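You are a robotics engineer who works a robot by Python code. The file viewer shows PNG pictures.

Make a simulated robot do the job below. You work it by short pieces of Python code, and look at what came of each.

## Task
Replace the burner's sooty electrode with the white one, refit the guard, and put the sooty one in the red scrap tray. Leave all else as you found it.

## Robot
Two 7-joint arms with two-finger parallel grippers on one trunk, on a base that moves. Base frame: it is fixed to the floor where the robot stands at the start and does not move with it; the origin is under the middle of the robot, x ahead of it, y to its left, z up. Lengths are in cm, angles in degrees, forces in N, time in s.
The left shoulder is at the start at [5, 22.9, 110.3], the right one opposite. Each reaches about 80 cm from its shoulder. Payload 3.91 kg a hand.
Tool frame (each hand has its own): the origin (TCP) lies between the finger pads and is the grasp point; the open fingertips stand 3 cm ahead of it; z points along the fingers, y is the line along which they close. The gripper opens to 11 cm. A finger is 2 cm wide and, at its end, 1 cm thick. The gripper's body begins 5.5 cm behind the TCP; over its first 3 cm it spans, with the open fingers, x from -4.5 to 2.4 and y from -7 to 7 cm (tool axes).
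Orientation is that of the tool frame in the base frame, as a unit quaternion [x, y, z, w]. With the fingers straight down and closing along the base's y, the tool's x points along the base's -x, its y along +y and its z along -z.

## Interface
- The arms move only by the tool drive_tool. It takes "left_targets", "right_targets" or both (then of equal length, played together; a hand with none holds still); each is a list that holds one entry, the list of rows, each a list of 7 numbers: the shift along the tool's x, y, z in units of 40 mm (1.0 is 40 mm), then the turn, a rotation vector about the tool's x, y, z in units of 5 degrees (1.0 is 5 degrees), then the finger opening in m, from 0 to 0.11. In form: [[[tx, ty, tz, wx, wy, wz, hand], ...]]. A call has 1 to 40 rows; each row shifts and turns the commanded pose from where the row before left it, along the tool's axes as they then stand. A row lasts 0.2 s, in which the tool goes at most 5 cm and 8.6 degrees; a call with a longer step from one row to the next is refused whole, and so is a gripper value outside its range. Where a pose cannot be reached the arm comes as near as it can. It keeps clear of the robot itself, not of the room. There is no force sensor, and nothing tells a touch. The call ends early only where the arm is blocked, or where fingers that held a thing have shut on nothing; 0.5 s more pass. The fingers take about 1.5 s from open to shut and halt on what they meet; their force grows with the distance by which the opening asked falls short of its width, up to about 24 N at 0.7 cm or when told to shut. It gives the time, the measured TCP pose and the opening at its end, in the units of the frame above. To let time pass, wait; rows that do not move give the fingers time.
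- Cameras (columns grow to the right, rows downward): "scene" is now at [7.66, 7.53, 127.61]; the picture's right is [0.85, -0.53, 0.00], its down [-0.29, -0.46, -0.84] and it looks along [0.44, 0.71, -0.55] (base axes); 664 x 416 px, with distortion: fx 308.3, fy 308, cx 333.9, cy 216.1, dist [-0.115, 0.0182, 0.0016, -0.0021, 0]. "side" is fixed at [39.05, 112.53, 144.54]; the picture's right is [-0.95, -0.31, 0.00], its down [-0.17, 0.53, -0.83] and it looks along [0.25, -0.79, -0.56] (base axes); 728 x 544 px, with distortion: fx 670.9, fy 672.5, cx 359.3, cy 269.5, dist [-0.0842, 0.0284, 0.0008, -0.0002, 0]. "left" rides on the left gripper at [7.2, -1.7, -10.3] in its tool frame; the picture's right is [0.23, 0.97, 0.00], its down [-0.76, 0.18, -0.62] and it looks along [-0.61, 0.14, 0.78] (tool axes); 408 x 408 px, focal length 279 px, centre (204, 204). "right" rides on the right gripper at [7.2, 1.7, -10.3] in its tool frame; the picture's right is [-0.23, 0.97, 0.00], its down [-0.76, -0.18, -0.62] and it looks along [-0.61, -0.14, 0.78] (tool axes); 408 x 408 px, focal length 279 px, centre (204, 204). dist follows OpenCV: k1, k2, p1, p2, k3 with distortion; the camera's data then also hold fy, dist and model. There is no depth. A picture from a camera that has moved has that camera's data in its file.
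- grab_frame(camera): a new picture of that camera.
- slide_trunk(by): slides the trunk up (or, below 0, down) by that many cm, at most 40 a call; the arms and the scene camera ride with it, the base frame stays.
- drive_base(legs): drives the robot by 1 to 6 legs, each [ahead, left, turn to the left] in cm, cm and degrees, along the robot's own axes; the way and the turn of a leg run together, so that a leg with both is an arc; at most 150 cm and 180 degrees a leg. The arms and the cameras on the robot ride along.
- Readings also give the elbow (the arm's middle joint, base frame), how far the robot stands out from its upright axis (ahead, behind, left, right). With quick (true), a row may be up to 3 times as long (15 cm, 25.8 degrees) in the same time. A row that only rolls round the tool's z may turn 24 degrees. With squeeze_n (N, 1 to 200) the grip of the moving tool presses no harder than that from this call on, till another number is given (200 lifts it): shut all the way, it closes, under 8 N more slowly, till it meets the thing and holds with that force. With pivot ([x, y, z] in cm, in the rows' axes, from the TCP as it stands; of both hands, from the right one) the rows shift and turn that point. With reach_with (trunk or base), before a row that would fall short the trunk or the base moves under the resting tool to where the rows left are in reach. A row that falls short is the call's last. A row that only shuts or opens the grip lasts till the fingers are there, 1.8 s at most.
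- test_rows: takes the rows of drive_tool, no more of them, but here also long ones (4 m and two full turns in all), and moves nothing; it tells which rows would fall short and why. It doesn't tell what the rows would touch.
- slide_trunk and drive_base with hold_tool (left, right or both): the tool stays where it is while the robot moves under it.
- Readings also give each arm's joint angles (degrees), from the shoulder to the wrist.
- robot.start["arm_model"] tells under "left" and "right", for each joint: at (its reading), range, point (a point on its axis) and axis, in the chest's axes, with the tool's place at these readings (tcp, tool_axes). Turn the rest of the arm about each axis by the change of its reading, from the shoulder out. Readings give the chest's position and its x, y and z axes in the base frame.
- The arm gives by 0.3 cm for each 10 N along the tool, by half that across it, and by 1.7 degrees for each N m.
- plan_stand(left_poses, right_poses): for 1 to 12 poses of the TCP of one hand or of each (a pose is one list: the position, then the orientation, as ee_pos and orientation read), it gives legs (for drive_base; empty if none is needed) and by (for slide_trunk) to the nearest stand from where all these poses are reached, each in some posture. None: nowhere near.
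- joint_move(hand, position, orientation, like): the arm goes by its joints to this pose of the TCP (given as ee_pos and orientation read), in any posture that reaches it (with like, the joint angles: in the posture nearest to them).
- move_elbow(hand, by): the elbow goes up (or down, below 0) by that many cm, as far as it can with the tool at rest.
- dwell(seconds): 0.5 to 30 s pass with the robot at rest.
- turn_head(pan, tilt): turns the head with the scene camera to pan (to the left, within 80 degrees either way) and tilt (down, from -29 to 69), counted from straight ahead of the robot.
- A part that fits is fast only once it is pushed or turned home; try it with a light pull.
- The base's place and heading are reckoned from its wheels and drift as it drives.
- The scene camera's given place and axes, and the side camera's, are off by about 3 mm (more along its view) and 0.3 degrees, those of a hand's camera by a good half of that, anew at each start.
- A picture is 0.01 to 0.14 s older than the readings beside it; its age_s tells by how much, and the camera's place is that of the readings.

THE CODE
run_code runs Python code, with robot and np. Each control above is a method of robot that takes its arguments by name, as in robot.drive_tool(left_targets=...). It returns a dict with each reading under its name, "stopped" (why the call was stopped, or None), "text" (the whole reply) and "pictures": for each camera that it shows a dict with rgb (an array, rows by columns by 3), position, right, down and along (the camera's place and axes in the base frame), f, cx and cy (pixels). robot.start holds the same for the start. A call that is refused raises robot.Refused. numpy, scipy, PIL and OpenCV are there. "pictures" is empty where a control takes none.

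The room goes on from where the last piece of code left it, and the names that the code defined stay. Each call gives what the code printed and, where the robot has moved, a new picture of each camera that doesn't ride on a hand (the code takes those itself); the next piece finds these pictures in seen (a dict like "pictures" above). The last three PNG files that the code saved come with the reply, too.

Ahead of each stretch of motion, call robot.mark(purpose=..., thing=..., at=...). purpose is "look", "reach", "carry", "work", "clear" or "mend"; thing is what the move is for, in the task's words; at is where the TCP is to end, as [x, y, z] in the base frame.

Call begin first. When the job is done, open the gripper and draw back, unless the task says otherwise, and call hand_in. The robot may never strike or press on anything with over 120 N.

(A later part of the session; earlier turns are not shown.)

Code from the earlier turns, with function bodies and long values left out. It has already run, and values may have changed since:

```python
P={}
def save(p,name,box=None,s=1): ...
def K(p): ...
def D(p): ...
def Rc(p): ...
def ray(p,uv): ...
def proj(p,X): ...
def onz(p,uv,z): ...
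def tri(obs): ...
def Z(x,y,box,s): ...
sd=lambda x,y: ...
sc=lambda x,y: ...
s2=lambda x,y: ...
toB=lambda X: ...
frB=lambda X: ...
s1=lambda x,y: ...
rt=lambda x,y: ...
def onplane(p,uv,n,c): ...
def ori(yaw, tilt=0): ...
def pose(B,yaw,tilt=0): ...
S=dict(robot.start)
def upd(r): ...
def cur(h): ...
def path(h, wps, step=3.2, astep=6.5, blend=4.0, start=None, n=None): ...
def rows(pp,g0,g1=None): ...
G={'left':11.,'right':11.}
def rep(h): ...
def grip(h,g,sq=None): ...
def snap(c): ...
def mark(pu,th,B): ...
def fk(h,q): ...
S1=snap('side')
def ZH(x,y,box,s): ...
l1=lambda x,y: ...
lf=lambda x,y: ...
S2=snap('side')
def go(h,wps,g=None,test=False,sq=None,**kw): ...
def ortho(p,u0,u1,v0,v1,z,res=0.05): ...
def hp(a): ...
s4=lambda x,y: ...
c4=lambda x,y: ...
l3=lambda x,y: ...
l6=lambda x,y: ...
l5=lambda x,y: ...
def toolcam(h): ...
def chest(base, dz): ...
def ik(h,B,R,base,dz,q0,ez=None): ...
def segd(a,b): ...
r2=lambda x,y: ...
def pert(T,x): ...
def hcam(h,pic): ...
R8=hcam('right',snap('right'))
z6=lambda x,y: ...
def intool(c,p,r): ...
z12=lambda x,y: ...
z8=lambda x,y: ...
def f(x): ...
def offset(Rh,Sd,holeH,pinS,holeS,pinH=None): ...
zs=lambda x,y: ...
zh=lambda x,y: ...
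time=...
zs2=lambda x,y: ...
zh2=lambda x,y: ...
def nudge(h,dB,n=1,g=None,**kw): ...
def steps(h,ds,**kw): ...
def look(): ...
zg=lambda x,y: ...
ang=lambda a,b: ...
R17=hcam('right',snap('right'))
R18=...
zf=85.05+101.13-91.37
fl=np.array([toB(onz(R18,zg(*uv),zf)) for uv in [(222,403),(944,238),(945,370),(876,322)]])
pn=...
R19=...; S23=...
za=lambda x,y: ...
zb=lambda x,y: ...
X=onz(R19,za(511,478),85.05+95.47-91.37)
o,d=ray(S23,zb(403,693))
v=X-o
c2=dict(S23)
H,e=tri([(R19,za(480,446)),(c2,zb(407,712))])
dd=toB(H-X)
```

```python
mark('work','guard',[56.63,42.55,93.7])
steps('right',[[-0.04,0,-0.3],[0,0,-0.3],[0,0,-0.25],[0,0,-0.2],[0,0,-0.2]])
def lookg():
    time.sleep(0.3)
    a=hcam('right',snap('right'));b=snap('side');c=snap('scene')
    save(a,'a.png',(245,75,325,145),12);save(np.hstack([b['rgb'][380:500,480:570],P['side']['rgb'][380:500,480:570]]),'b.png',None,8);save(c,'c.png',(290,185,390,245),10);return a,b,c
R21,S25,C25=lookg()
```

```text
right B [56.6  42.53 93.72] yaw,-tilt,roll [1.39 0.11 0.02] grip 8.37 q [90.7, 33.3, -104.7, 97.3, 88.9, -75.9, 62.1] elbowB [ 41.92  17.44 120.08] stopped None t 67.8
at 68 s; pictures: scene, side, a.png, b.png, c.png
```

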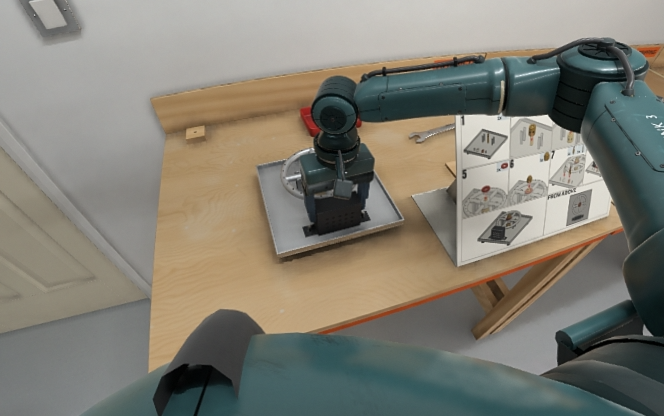

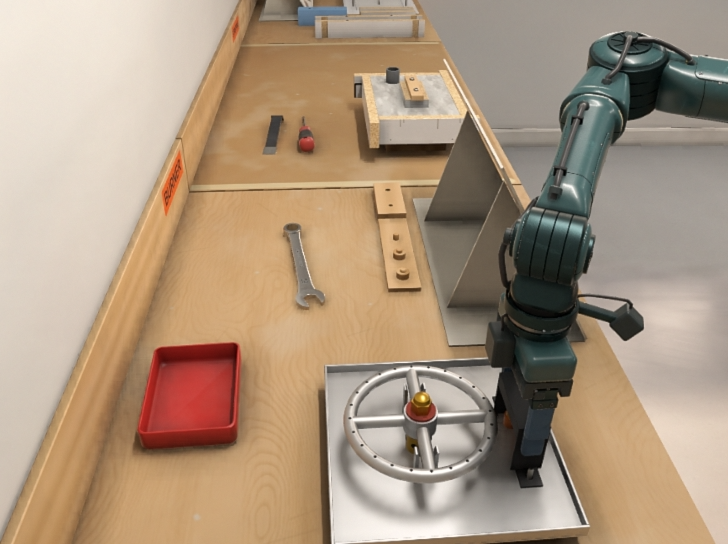

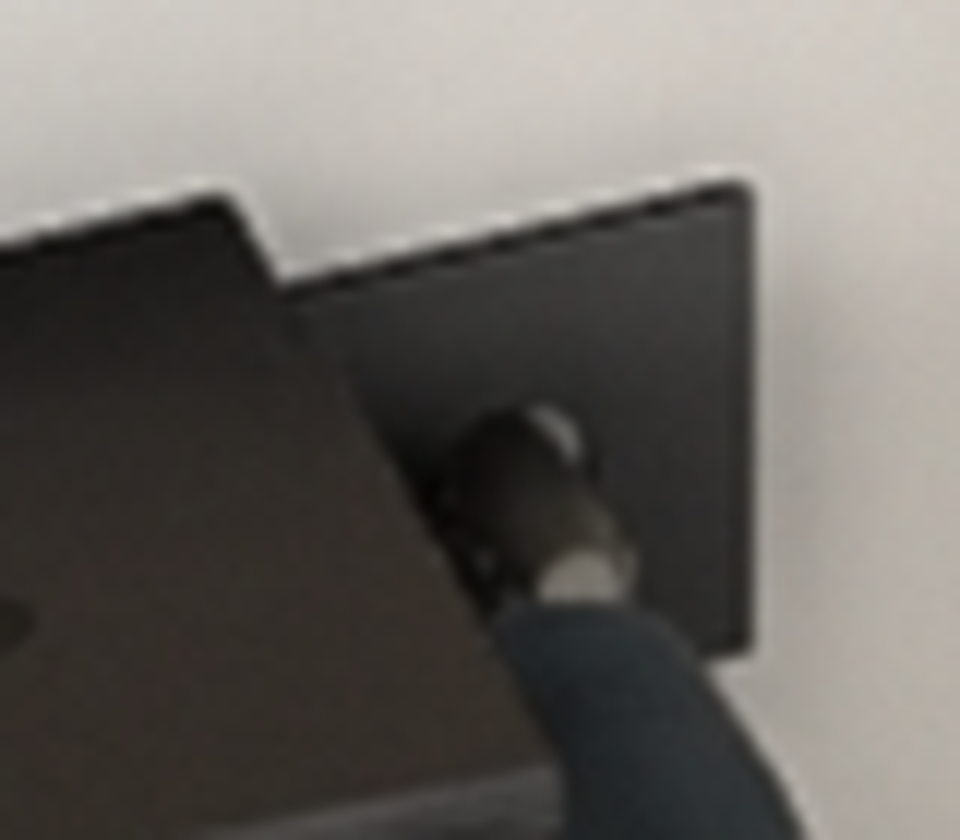

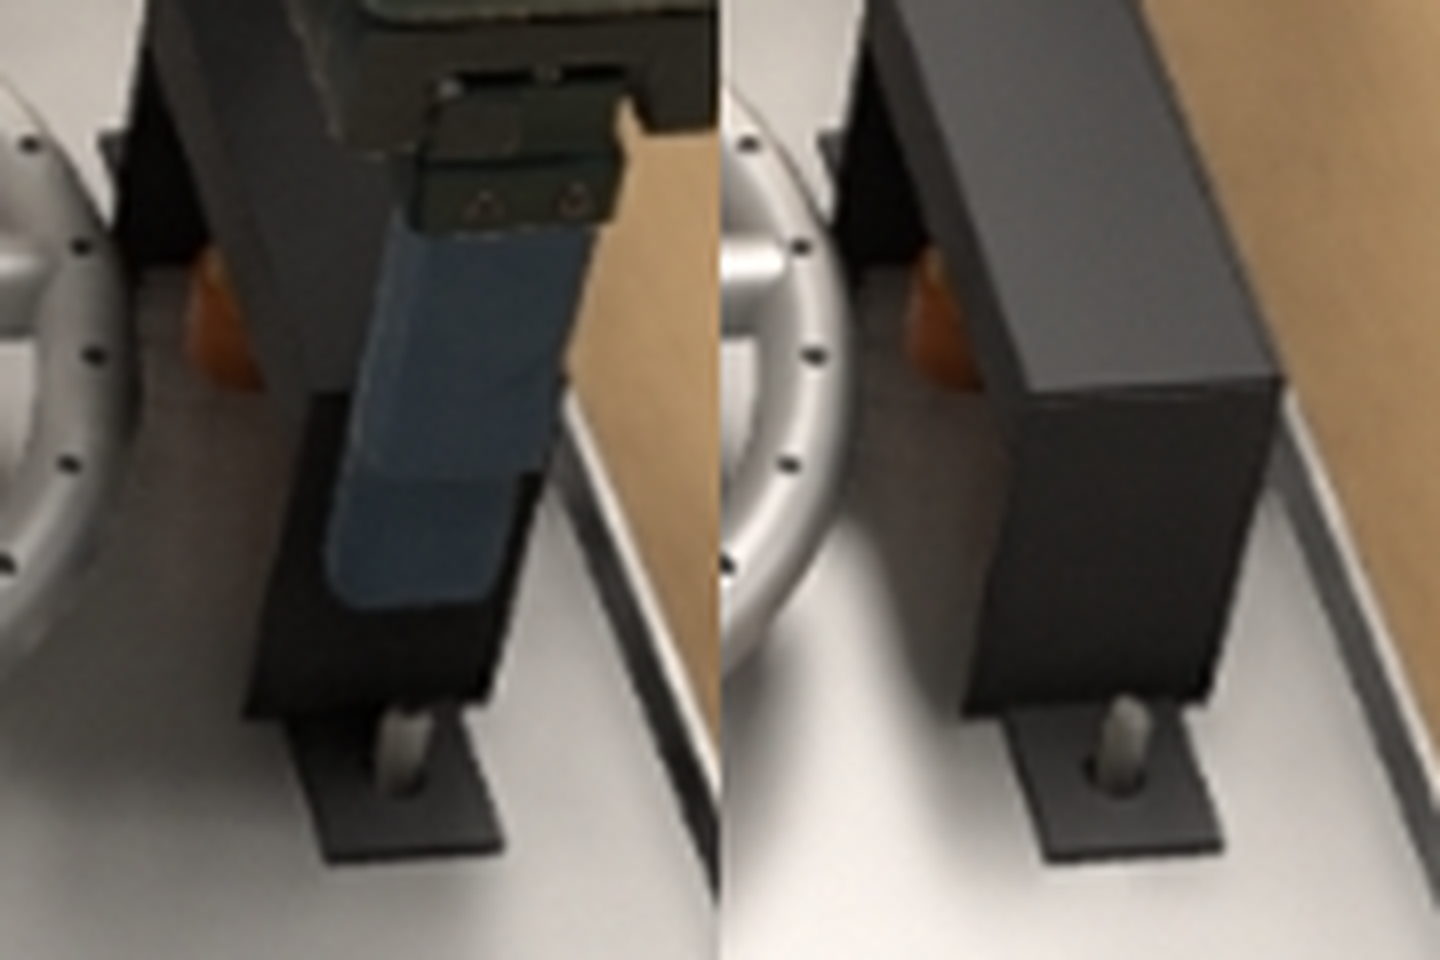

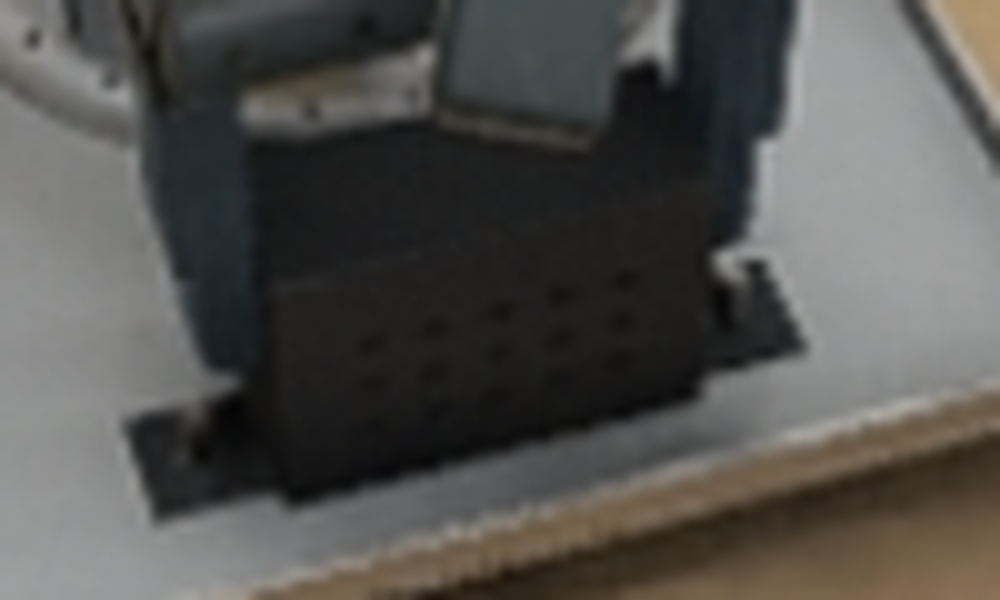

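```python
def edge(pic):
    g=pic['rgb'].astype(float).mean(2);ys=[];xs=[]
    for x in range(523,540):
        c=g[483:492,x];lo=c[:2].mean();hi=c[-2:].mean();m=(lo+hi)/2;i=np.argmax(c>m);ys.append(483+i-1+(m-c[i-1])/(c[i]-c[i-1]))
    for y in range(474,485):
        c=g[y,535:547];lo=c[:2].mean();hi=c[-2:].mean();m=(lo+hi)/2;i=np.argmax(c>m);xs.append(535+i-1+(m-c[i-1])/(c[i]-c[i-1]))
    return round(np.mean(xs),2),round(np.mean(ys),2)
for n,pic in dict(start=P['side'],above=S1,gripped=S2,now=S25).items(): print(n,edge(pic))
```

```text
start (np.float64(540.73), np.float64(487.27))
above (np.float64(540.7), np.float64(487.31))
gripped (np.float64(540.85), np.float64(486.75))
now (np.float64(540.73), np.float64(487.31))
at 68 s; pictures: none, as the robot has not moved
```

```python
mark('clear','guard',[45,41,105])
G['right']=10.2
steps('right',[[0,0,0.3],[0,0,0.1],[0,0,0]],squeeze_n=200)
if S['right_grip_width']>9.5:
    p,r=cur('right');B=toB(p)
    go('right',[(B+[0,0,8.5],r),([45,41,105],r)],step=2.8)
    S26=snap('side');C26=snap('scene')
    print(edge(S26))
    save(np.hstack([S26['rgb'][360:500,480:570],P['side']['rgb'][360:500,480:570]]),'a.png',None,7);save(C26,'b.png',(240,90,430,290),5)
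for uv in [(662,322),(675,285),(700,245)]: print(onplane(P['side'],uv,[0,1,0],-10))
```

```text
right B [56.55 42.57 93.52] yaw,-tilt,roll [1.39 0.11 0.02] grip 10.19 q [90.7, 33.5, -104.7, 97.5, 88.7, -75.8, 62.1] elbowB [ 42.1   17.33 120.09] stopped None t 68.5
right B [ 44.94  41.06 105.17] yaw,-tilt,roll [ 1.39 -0.09 -0.13] grip 10.19 q [103.7, 45.9, -96.9, 126.2, 99.5, -86.9, 77.5] elbowB [ 37.42  11.95 125.67] stopped None t 70.9
(np.float64(540.76), np.float64(487.32))
[ 11.93 -10.    58.22]
[ 11.71 -10.    67.74]
[  9.52 -10.    77.64]
at 71 s; pictures: scene, side, a.png, b.png
```

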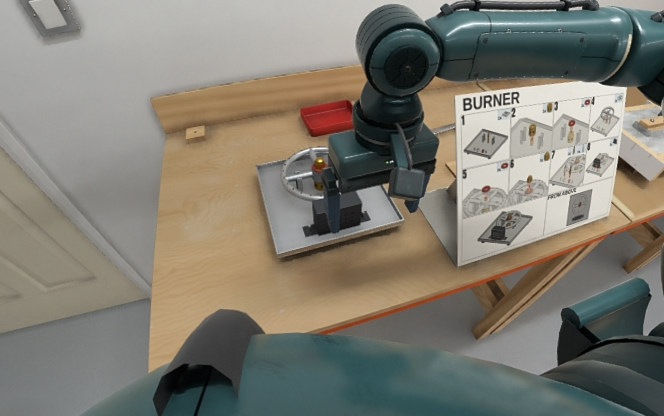

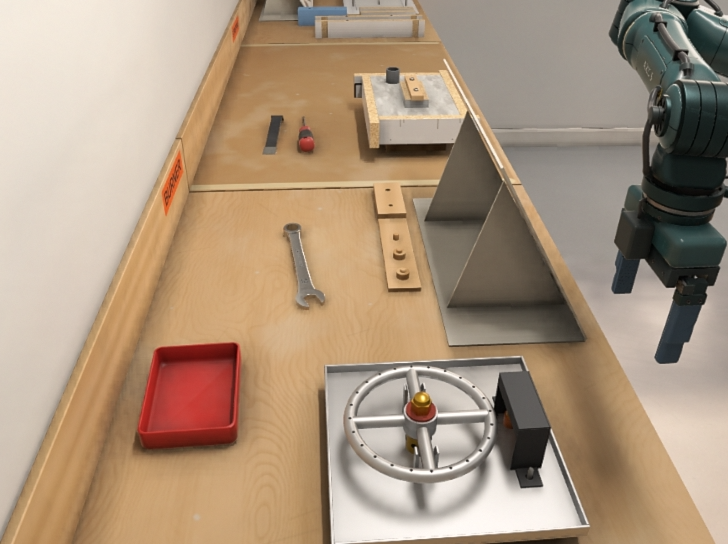

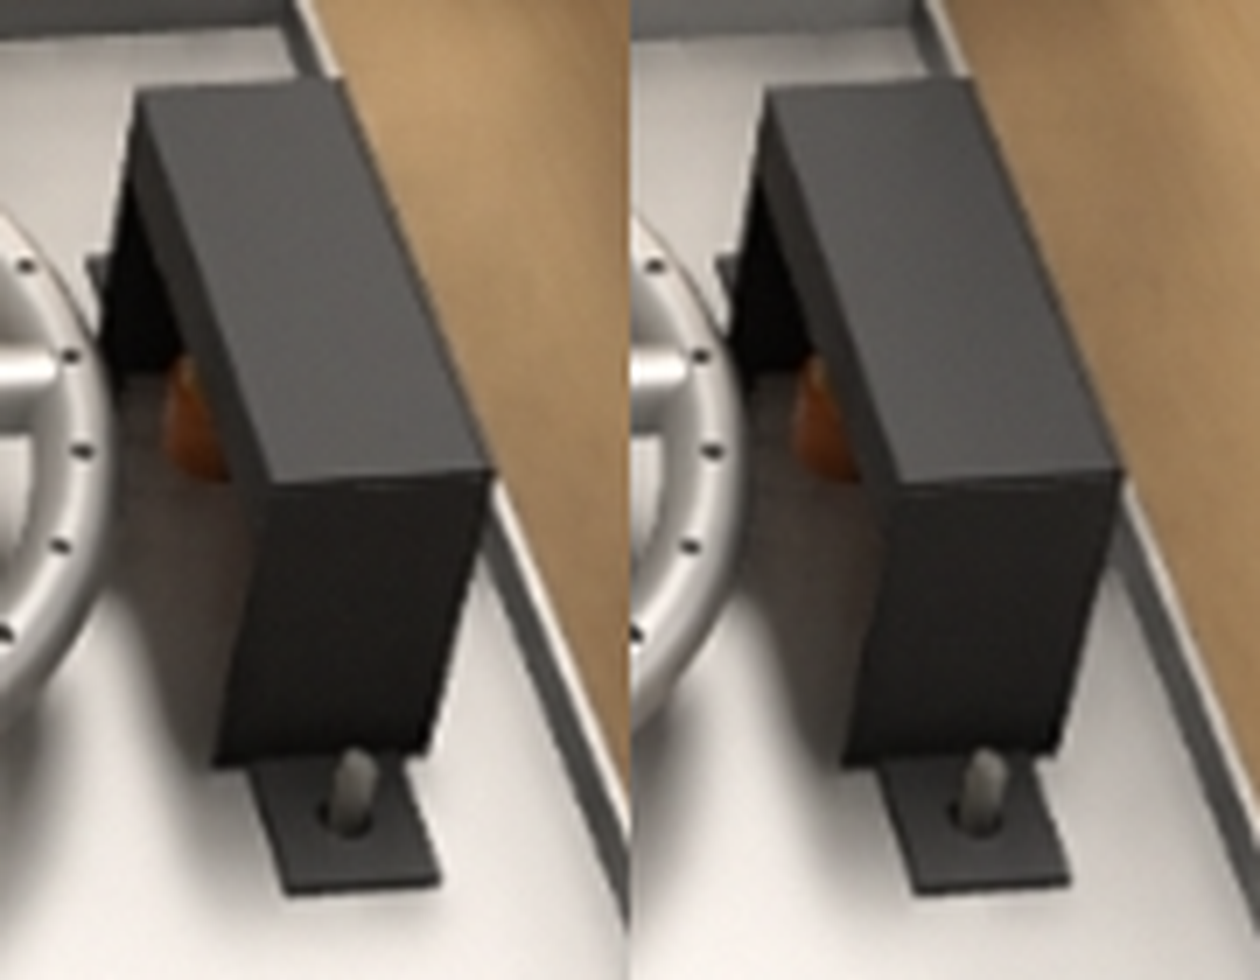

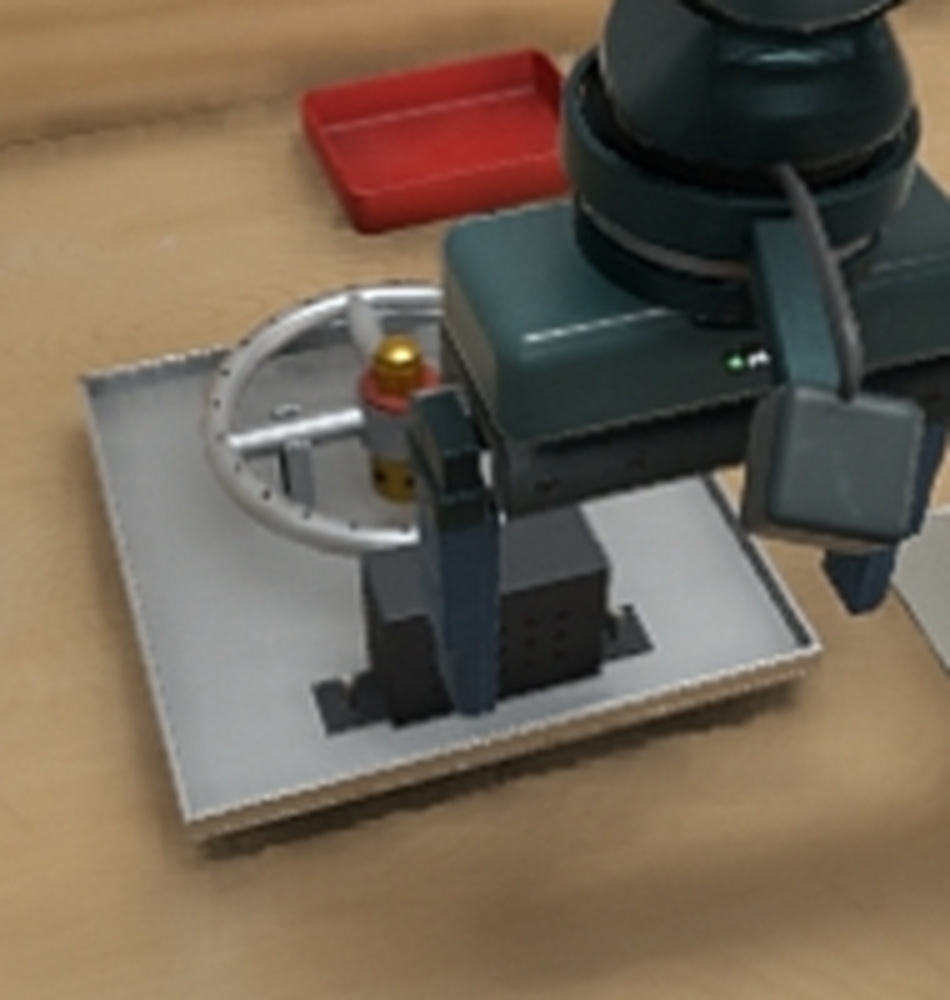

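```python
zc=lambda x,y:Z(x,y,(240,90),5)
print([toB(onz(C26,zc(*uv),87.9)) for uv in [(302,96),(540,48),(350,197)]],toB(onz(C26,zc(364,232),85)))
print([toB(onz(R8,np.array(uv)/2,87.8)) for uv in [(248,248),(292,300),(385,209)]],[toB(onz(R8,np.array(uv)/2,84.9)) for uv in [(249,228),(380,192)]])
mark('carry','sooty electrode',[92.1,34,90])
r=upd(robot.drive_base(legs=[[9.5,-11.7,-39.5]]));print(r['stopped'],S['robot x, y, heading']);rep('left');rep('right')
L10=hcam('left',snap('left'));save(L10,'a.png',None,2)
W=[([90,37,99],ori(-60,35)),([92.1,34,90],ori(-60,35))]
go('left',W,test=True)
```

```text
[array([100.  ,  40.28,  87.9 ]), array([101.28,  25.39,  87.9 ]), array([89.23, 40.04, 87.9 ])] [89.95 39.25 85.  ]
[array([88.73, 25.33, 87.8 ]), array([99.05, 26.17, 87.8 ]), array([87.48, 40.14, 87.8 ])] [array([89.09, 25.31, 84.9 ]), array([88.16, 39.77, 84.9 ])]
None [-0.28, 44.58, -19.5]
left B [ 82.93  64.6  106.34] yaw,-tilt,roll [-17.76  -0.23  -0.01] grip 1.16 q [34.0, 81.8, -15.6, 77.7, 78.9, -106.3, 11.5] elbowB [ 56.79  76.98 117.29] stopped None t 73.2
right B [ 32.72   8.36 105.22] yaw,-tilt,roll [-37.76   0.21  -0.15] grip 10.19 q [103.6, 45.8, -96.9, 126.0, 99.5, -86.9, 77.3] elbowB [  8.53  -9.29 125.48] stopped None t 73.2
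15 every row is in reach
at 73 s; pictures: scene, side, a.png
```

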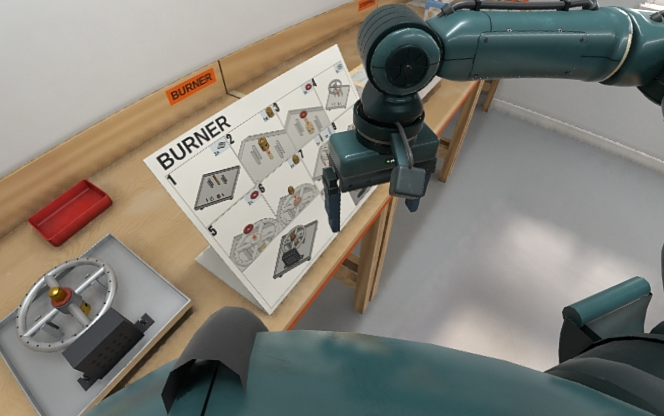

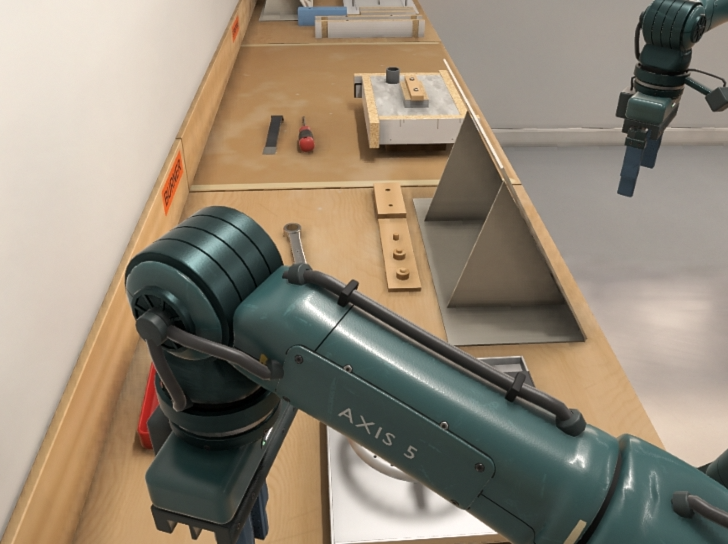

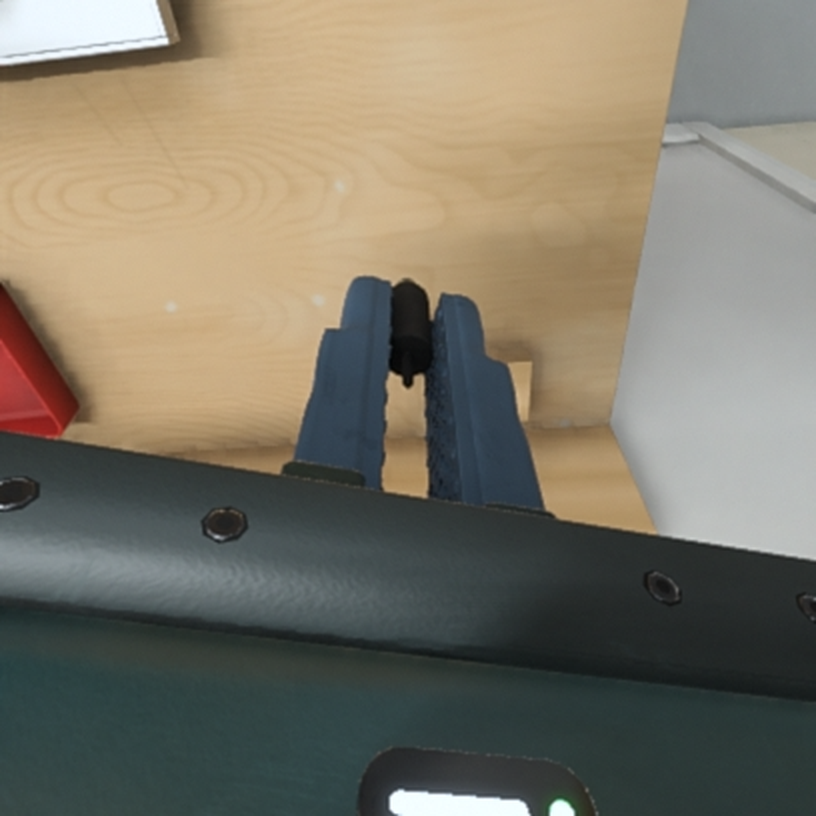

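```python
print('pan corner',toB(onz(L10,np.array([168,44])/2,88.5)))
go('left',[([89.5,39,99],ori(-56,32)),([91.5,34.5,94.5],ori(-60,35))])
time.sleep(0.2)
L11=hcam('left',snap('left'));save(L11,'a.png',None,2.5)
```

```text
pan corner [77.37 54.86 88.5 ]
left B [91.46 34.4  94.68] yaw,-tilt,roll [-59.71 -34.7    0.04] grip 1.16 q [48.1, 43.2, -25.4, 61.1, 62.0, -68.6, -24.8] elbowB [ 61.13  60.32 106.12] stopped None t 76.3
at 76 s; pictures: scene, side, a.png
```

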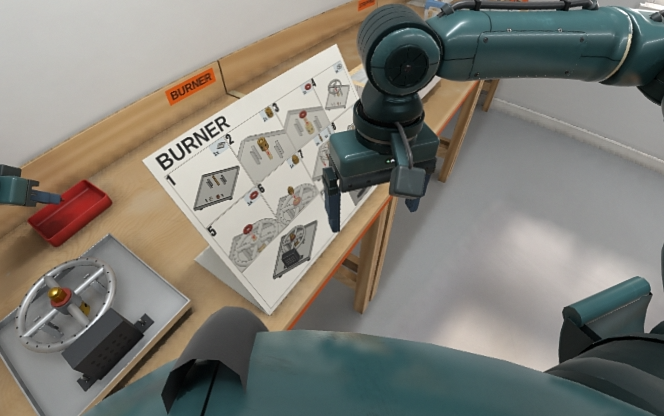

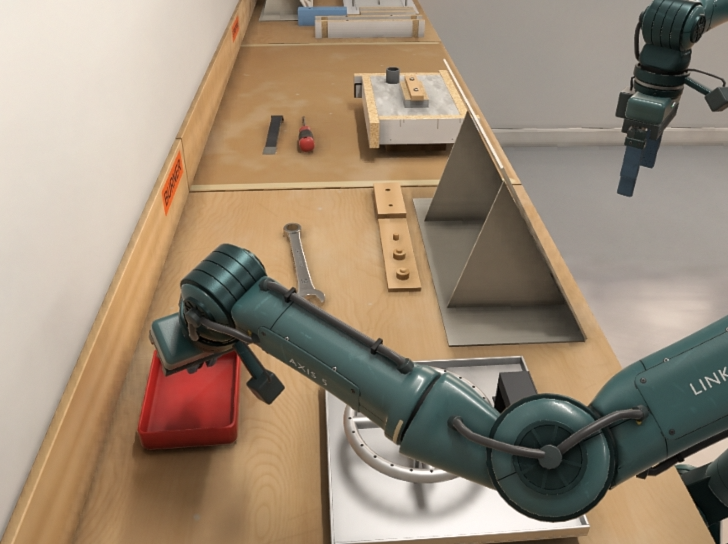

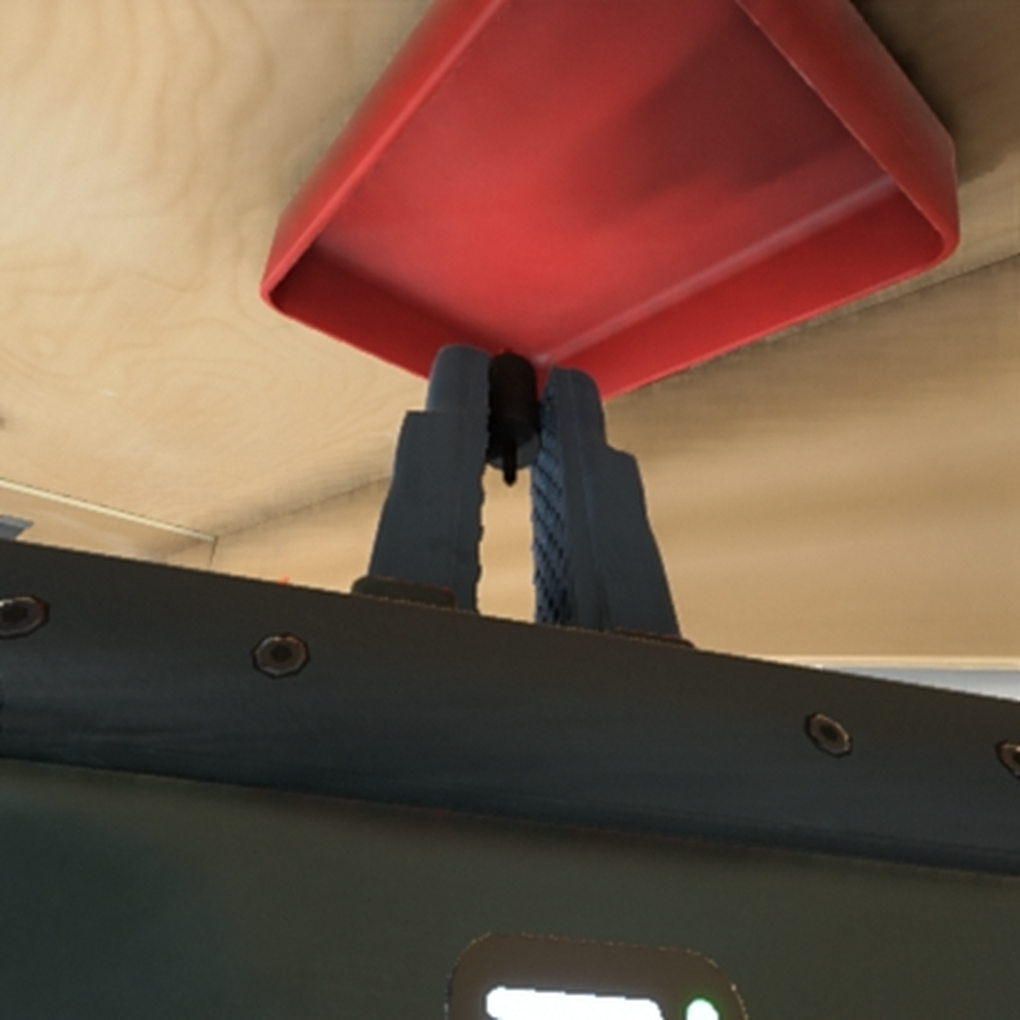

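```python
a,b=[toB(onz(L11,np.array(uv)/2.5,87.9)) for uv in [(262,297),(955,252)]];c=(a+b)/2;print(a,b,c)
if np.hypot(c[0]-93.5,c[1]-32.8)<2:
    T=np.array([c[0]-1.0,c[1]+1.3,89.85])
    go('left',[(T,ori(-60,35))],step=1.6)
    L12=snap('left');save(L12,'a.png',None,2)
    mark('clear','sooty electrode',[84,45,106])
    grip('left',3.4)
    time.sleep(0.4)
    L13=snap('left');save(L13,'b.png',None,2)
```

```text
[89.02 24.74 87.9 ] [98.66 39.58 87.9 ] [93.84 32.16 87.9 ]
left B [92.76 33.56 89.88] yaw,-tilt,roll [-60.29 -35.28   0.05] grip 1.16 q [49.3, 38.1, -25.8, 49.1, 62.1, -62.1, -33.0] elbowB [ 60.85  57.6  105.3 ] stopped None t 78.0
left B [92.9  33.51 89.56] yaw,-tilt,roll [-60.31 -35.14   0.13] grip 3.36 q [49.2, 38.0, -25.8, 48.9, 62.2, -62.0, -33.1] elbowB [ 60.85  57.6  105.3 ] stopped None t 78.7
at 79 s; pictures: scene, side, a.png, b.png
```

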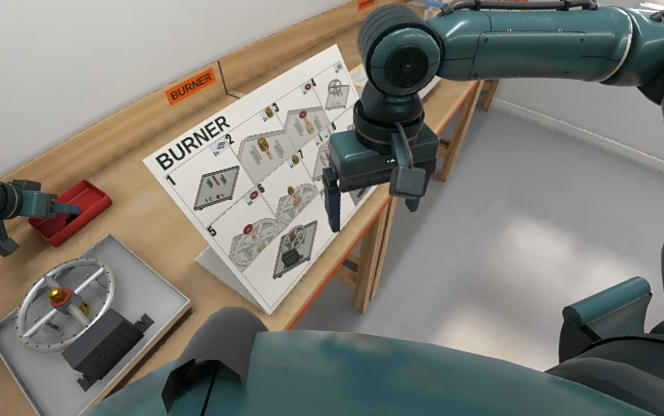

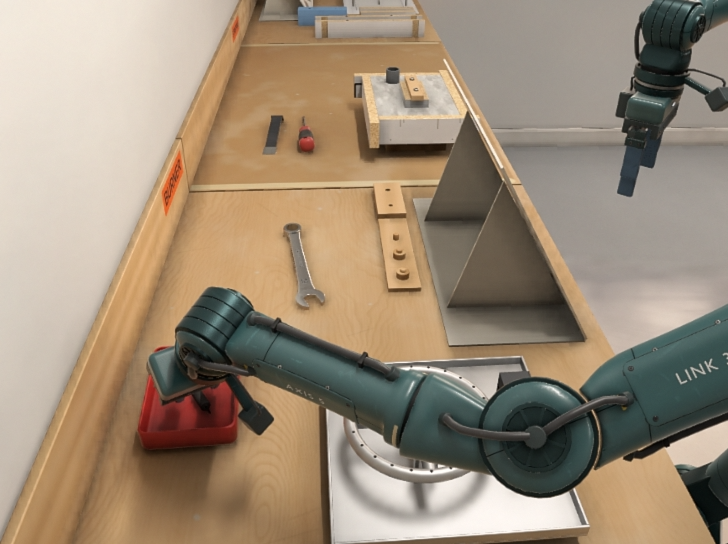

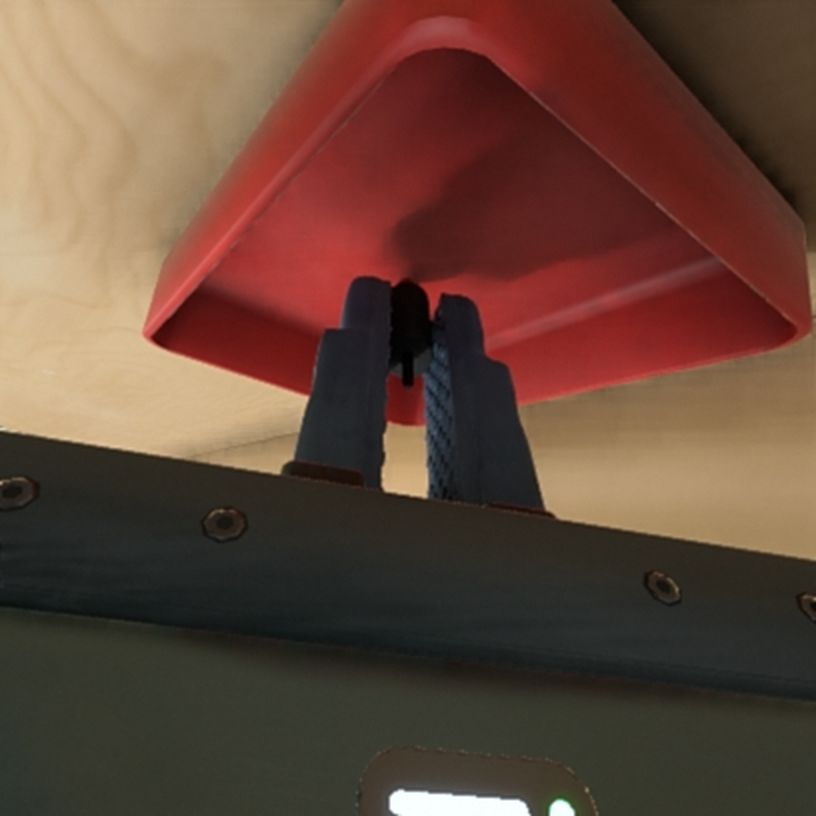

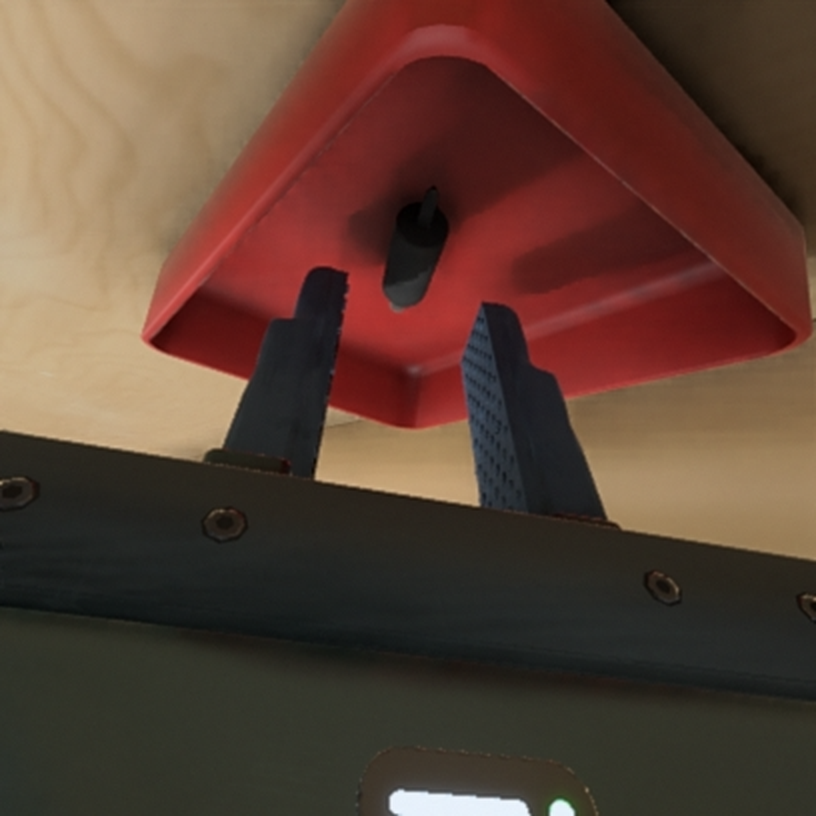

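```python
mark('clear','sooty electrode',[76,50,110])
pp=path('left',[([90.5,36.5,99],ori(-60,35)),([76,50,110],ori(-45,28))])
rw=rows(pp,3.4)
k=next(i for i in range(len(rw)) if pp[i+1][0][2]>95)
for i in range(k,len(rw)): rw[i][6]=min(11,3.4+1.6*(i-k+1))/100
upd(robot.drive_tool(left_targets=[rw]));G['left']=11;rep('left')
time.sleep(1)
S30=snap('side');C30=snap('scene');L14=snap('left')
save(S30,'a.png',None,1.6);save(C30,'b.png',(0,160,240,416),4);save(L14,'c.png',None,2)
```

```text
left B [ 75.91  50.01 110.24] yaw,-tilt,roll [-45.28 -28.23  -0.06] grip 10.98 q [0.3, 75.0, 24.4, 114.3, 78.7, -90.9, 12.7] elbowB [ 54.59  78.15 112.92] stopped None t 81.8
at 82 s; pictures: scene, side, a.png, b.png, c.png
```

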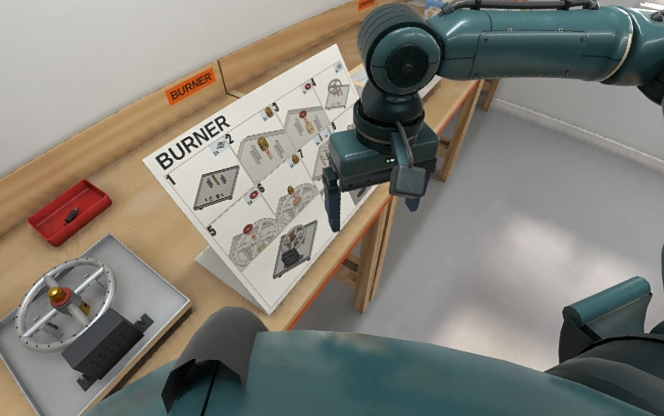

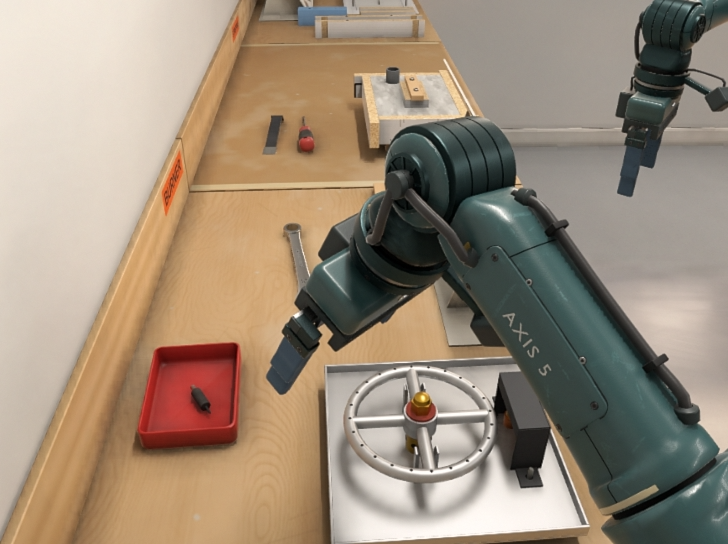

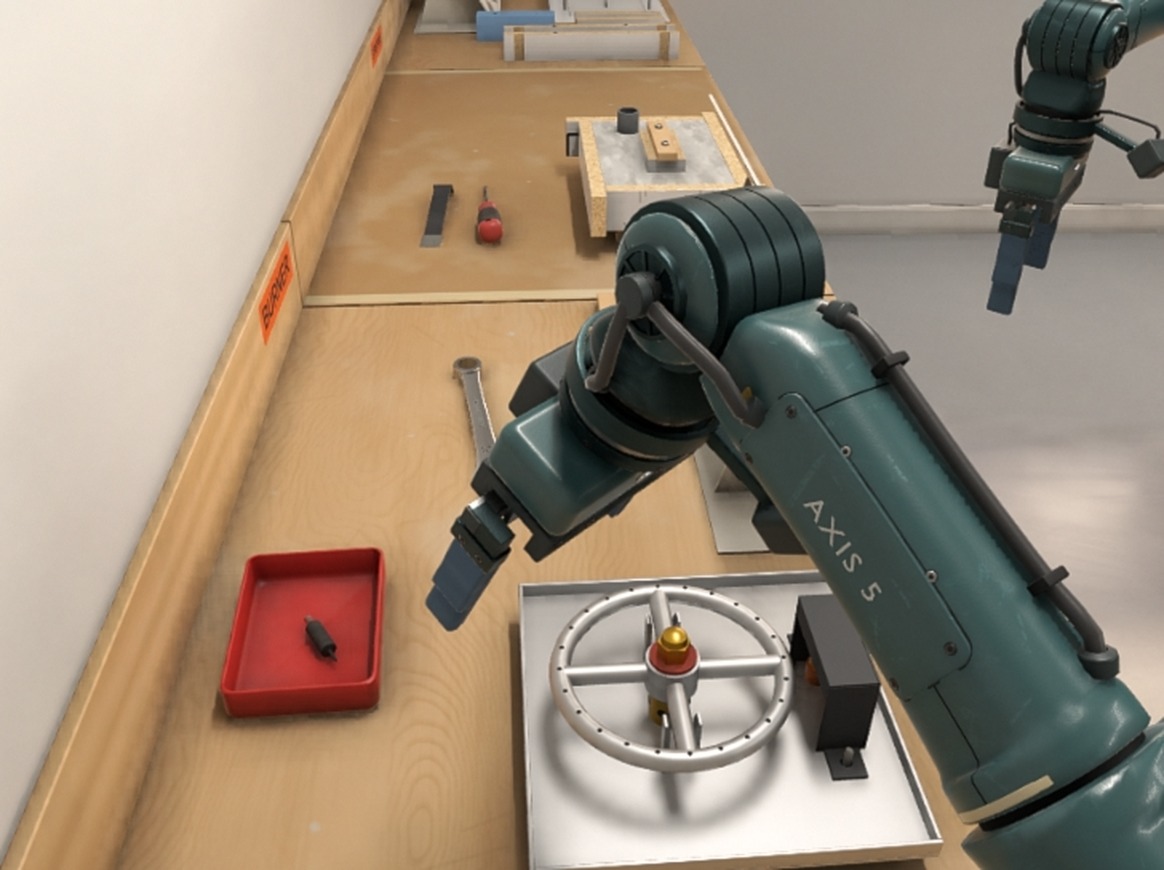

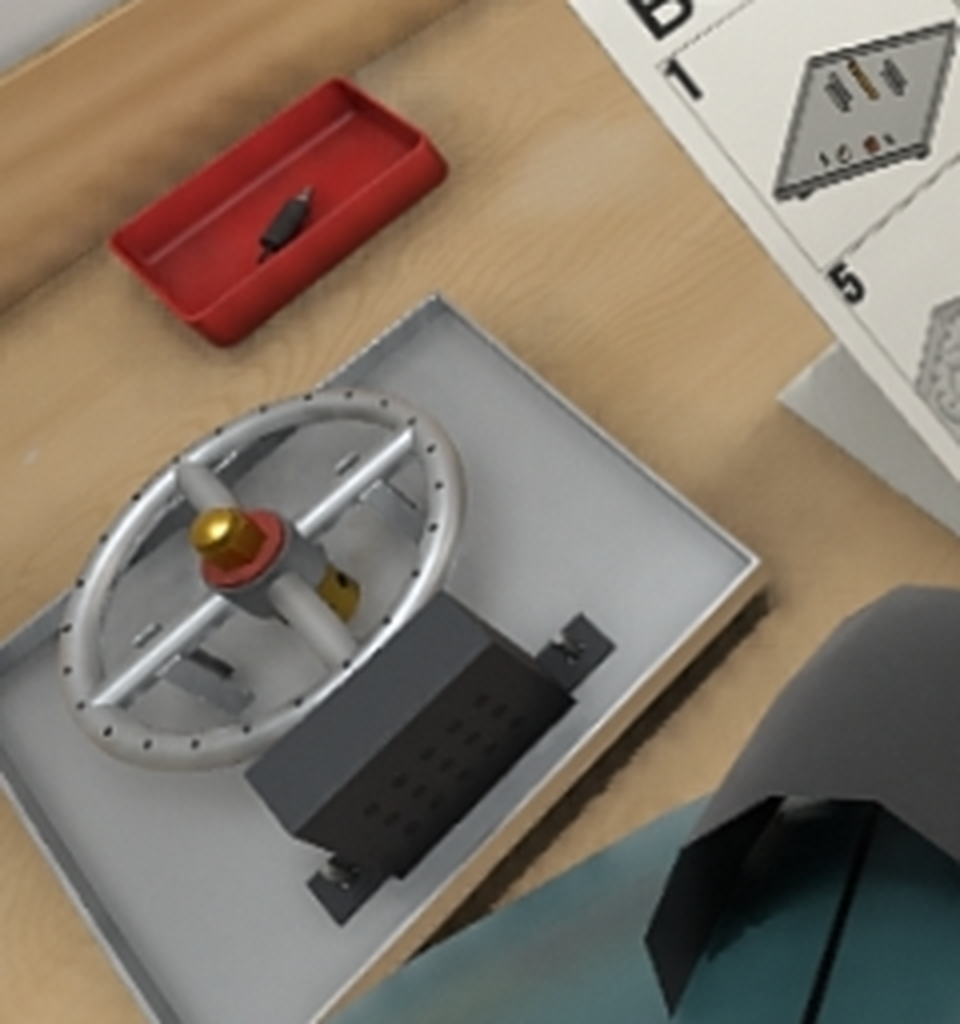

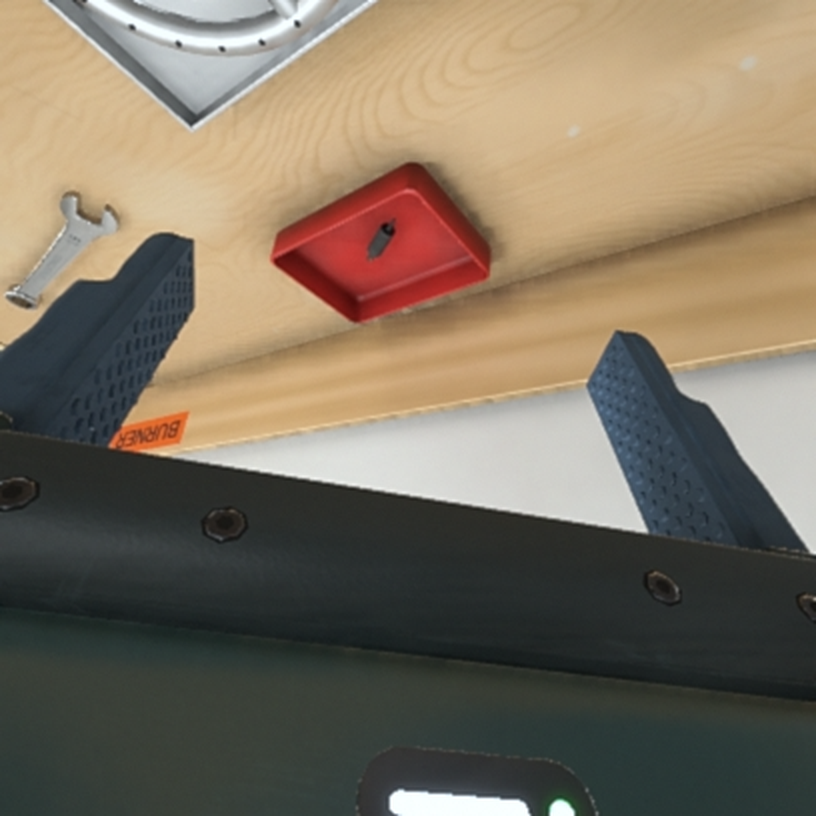

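Request:
hand_in()

```text
Handed in.
```

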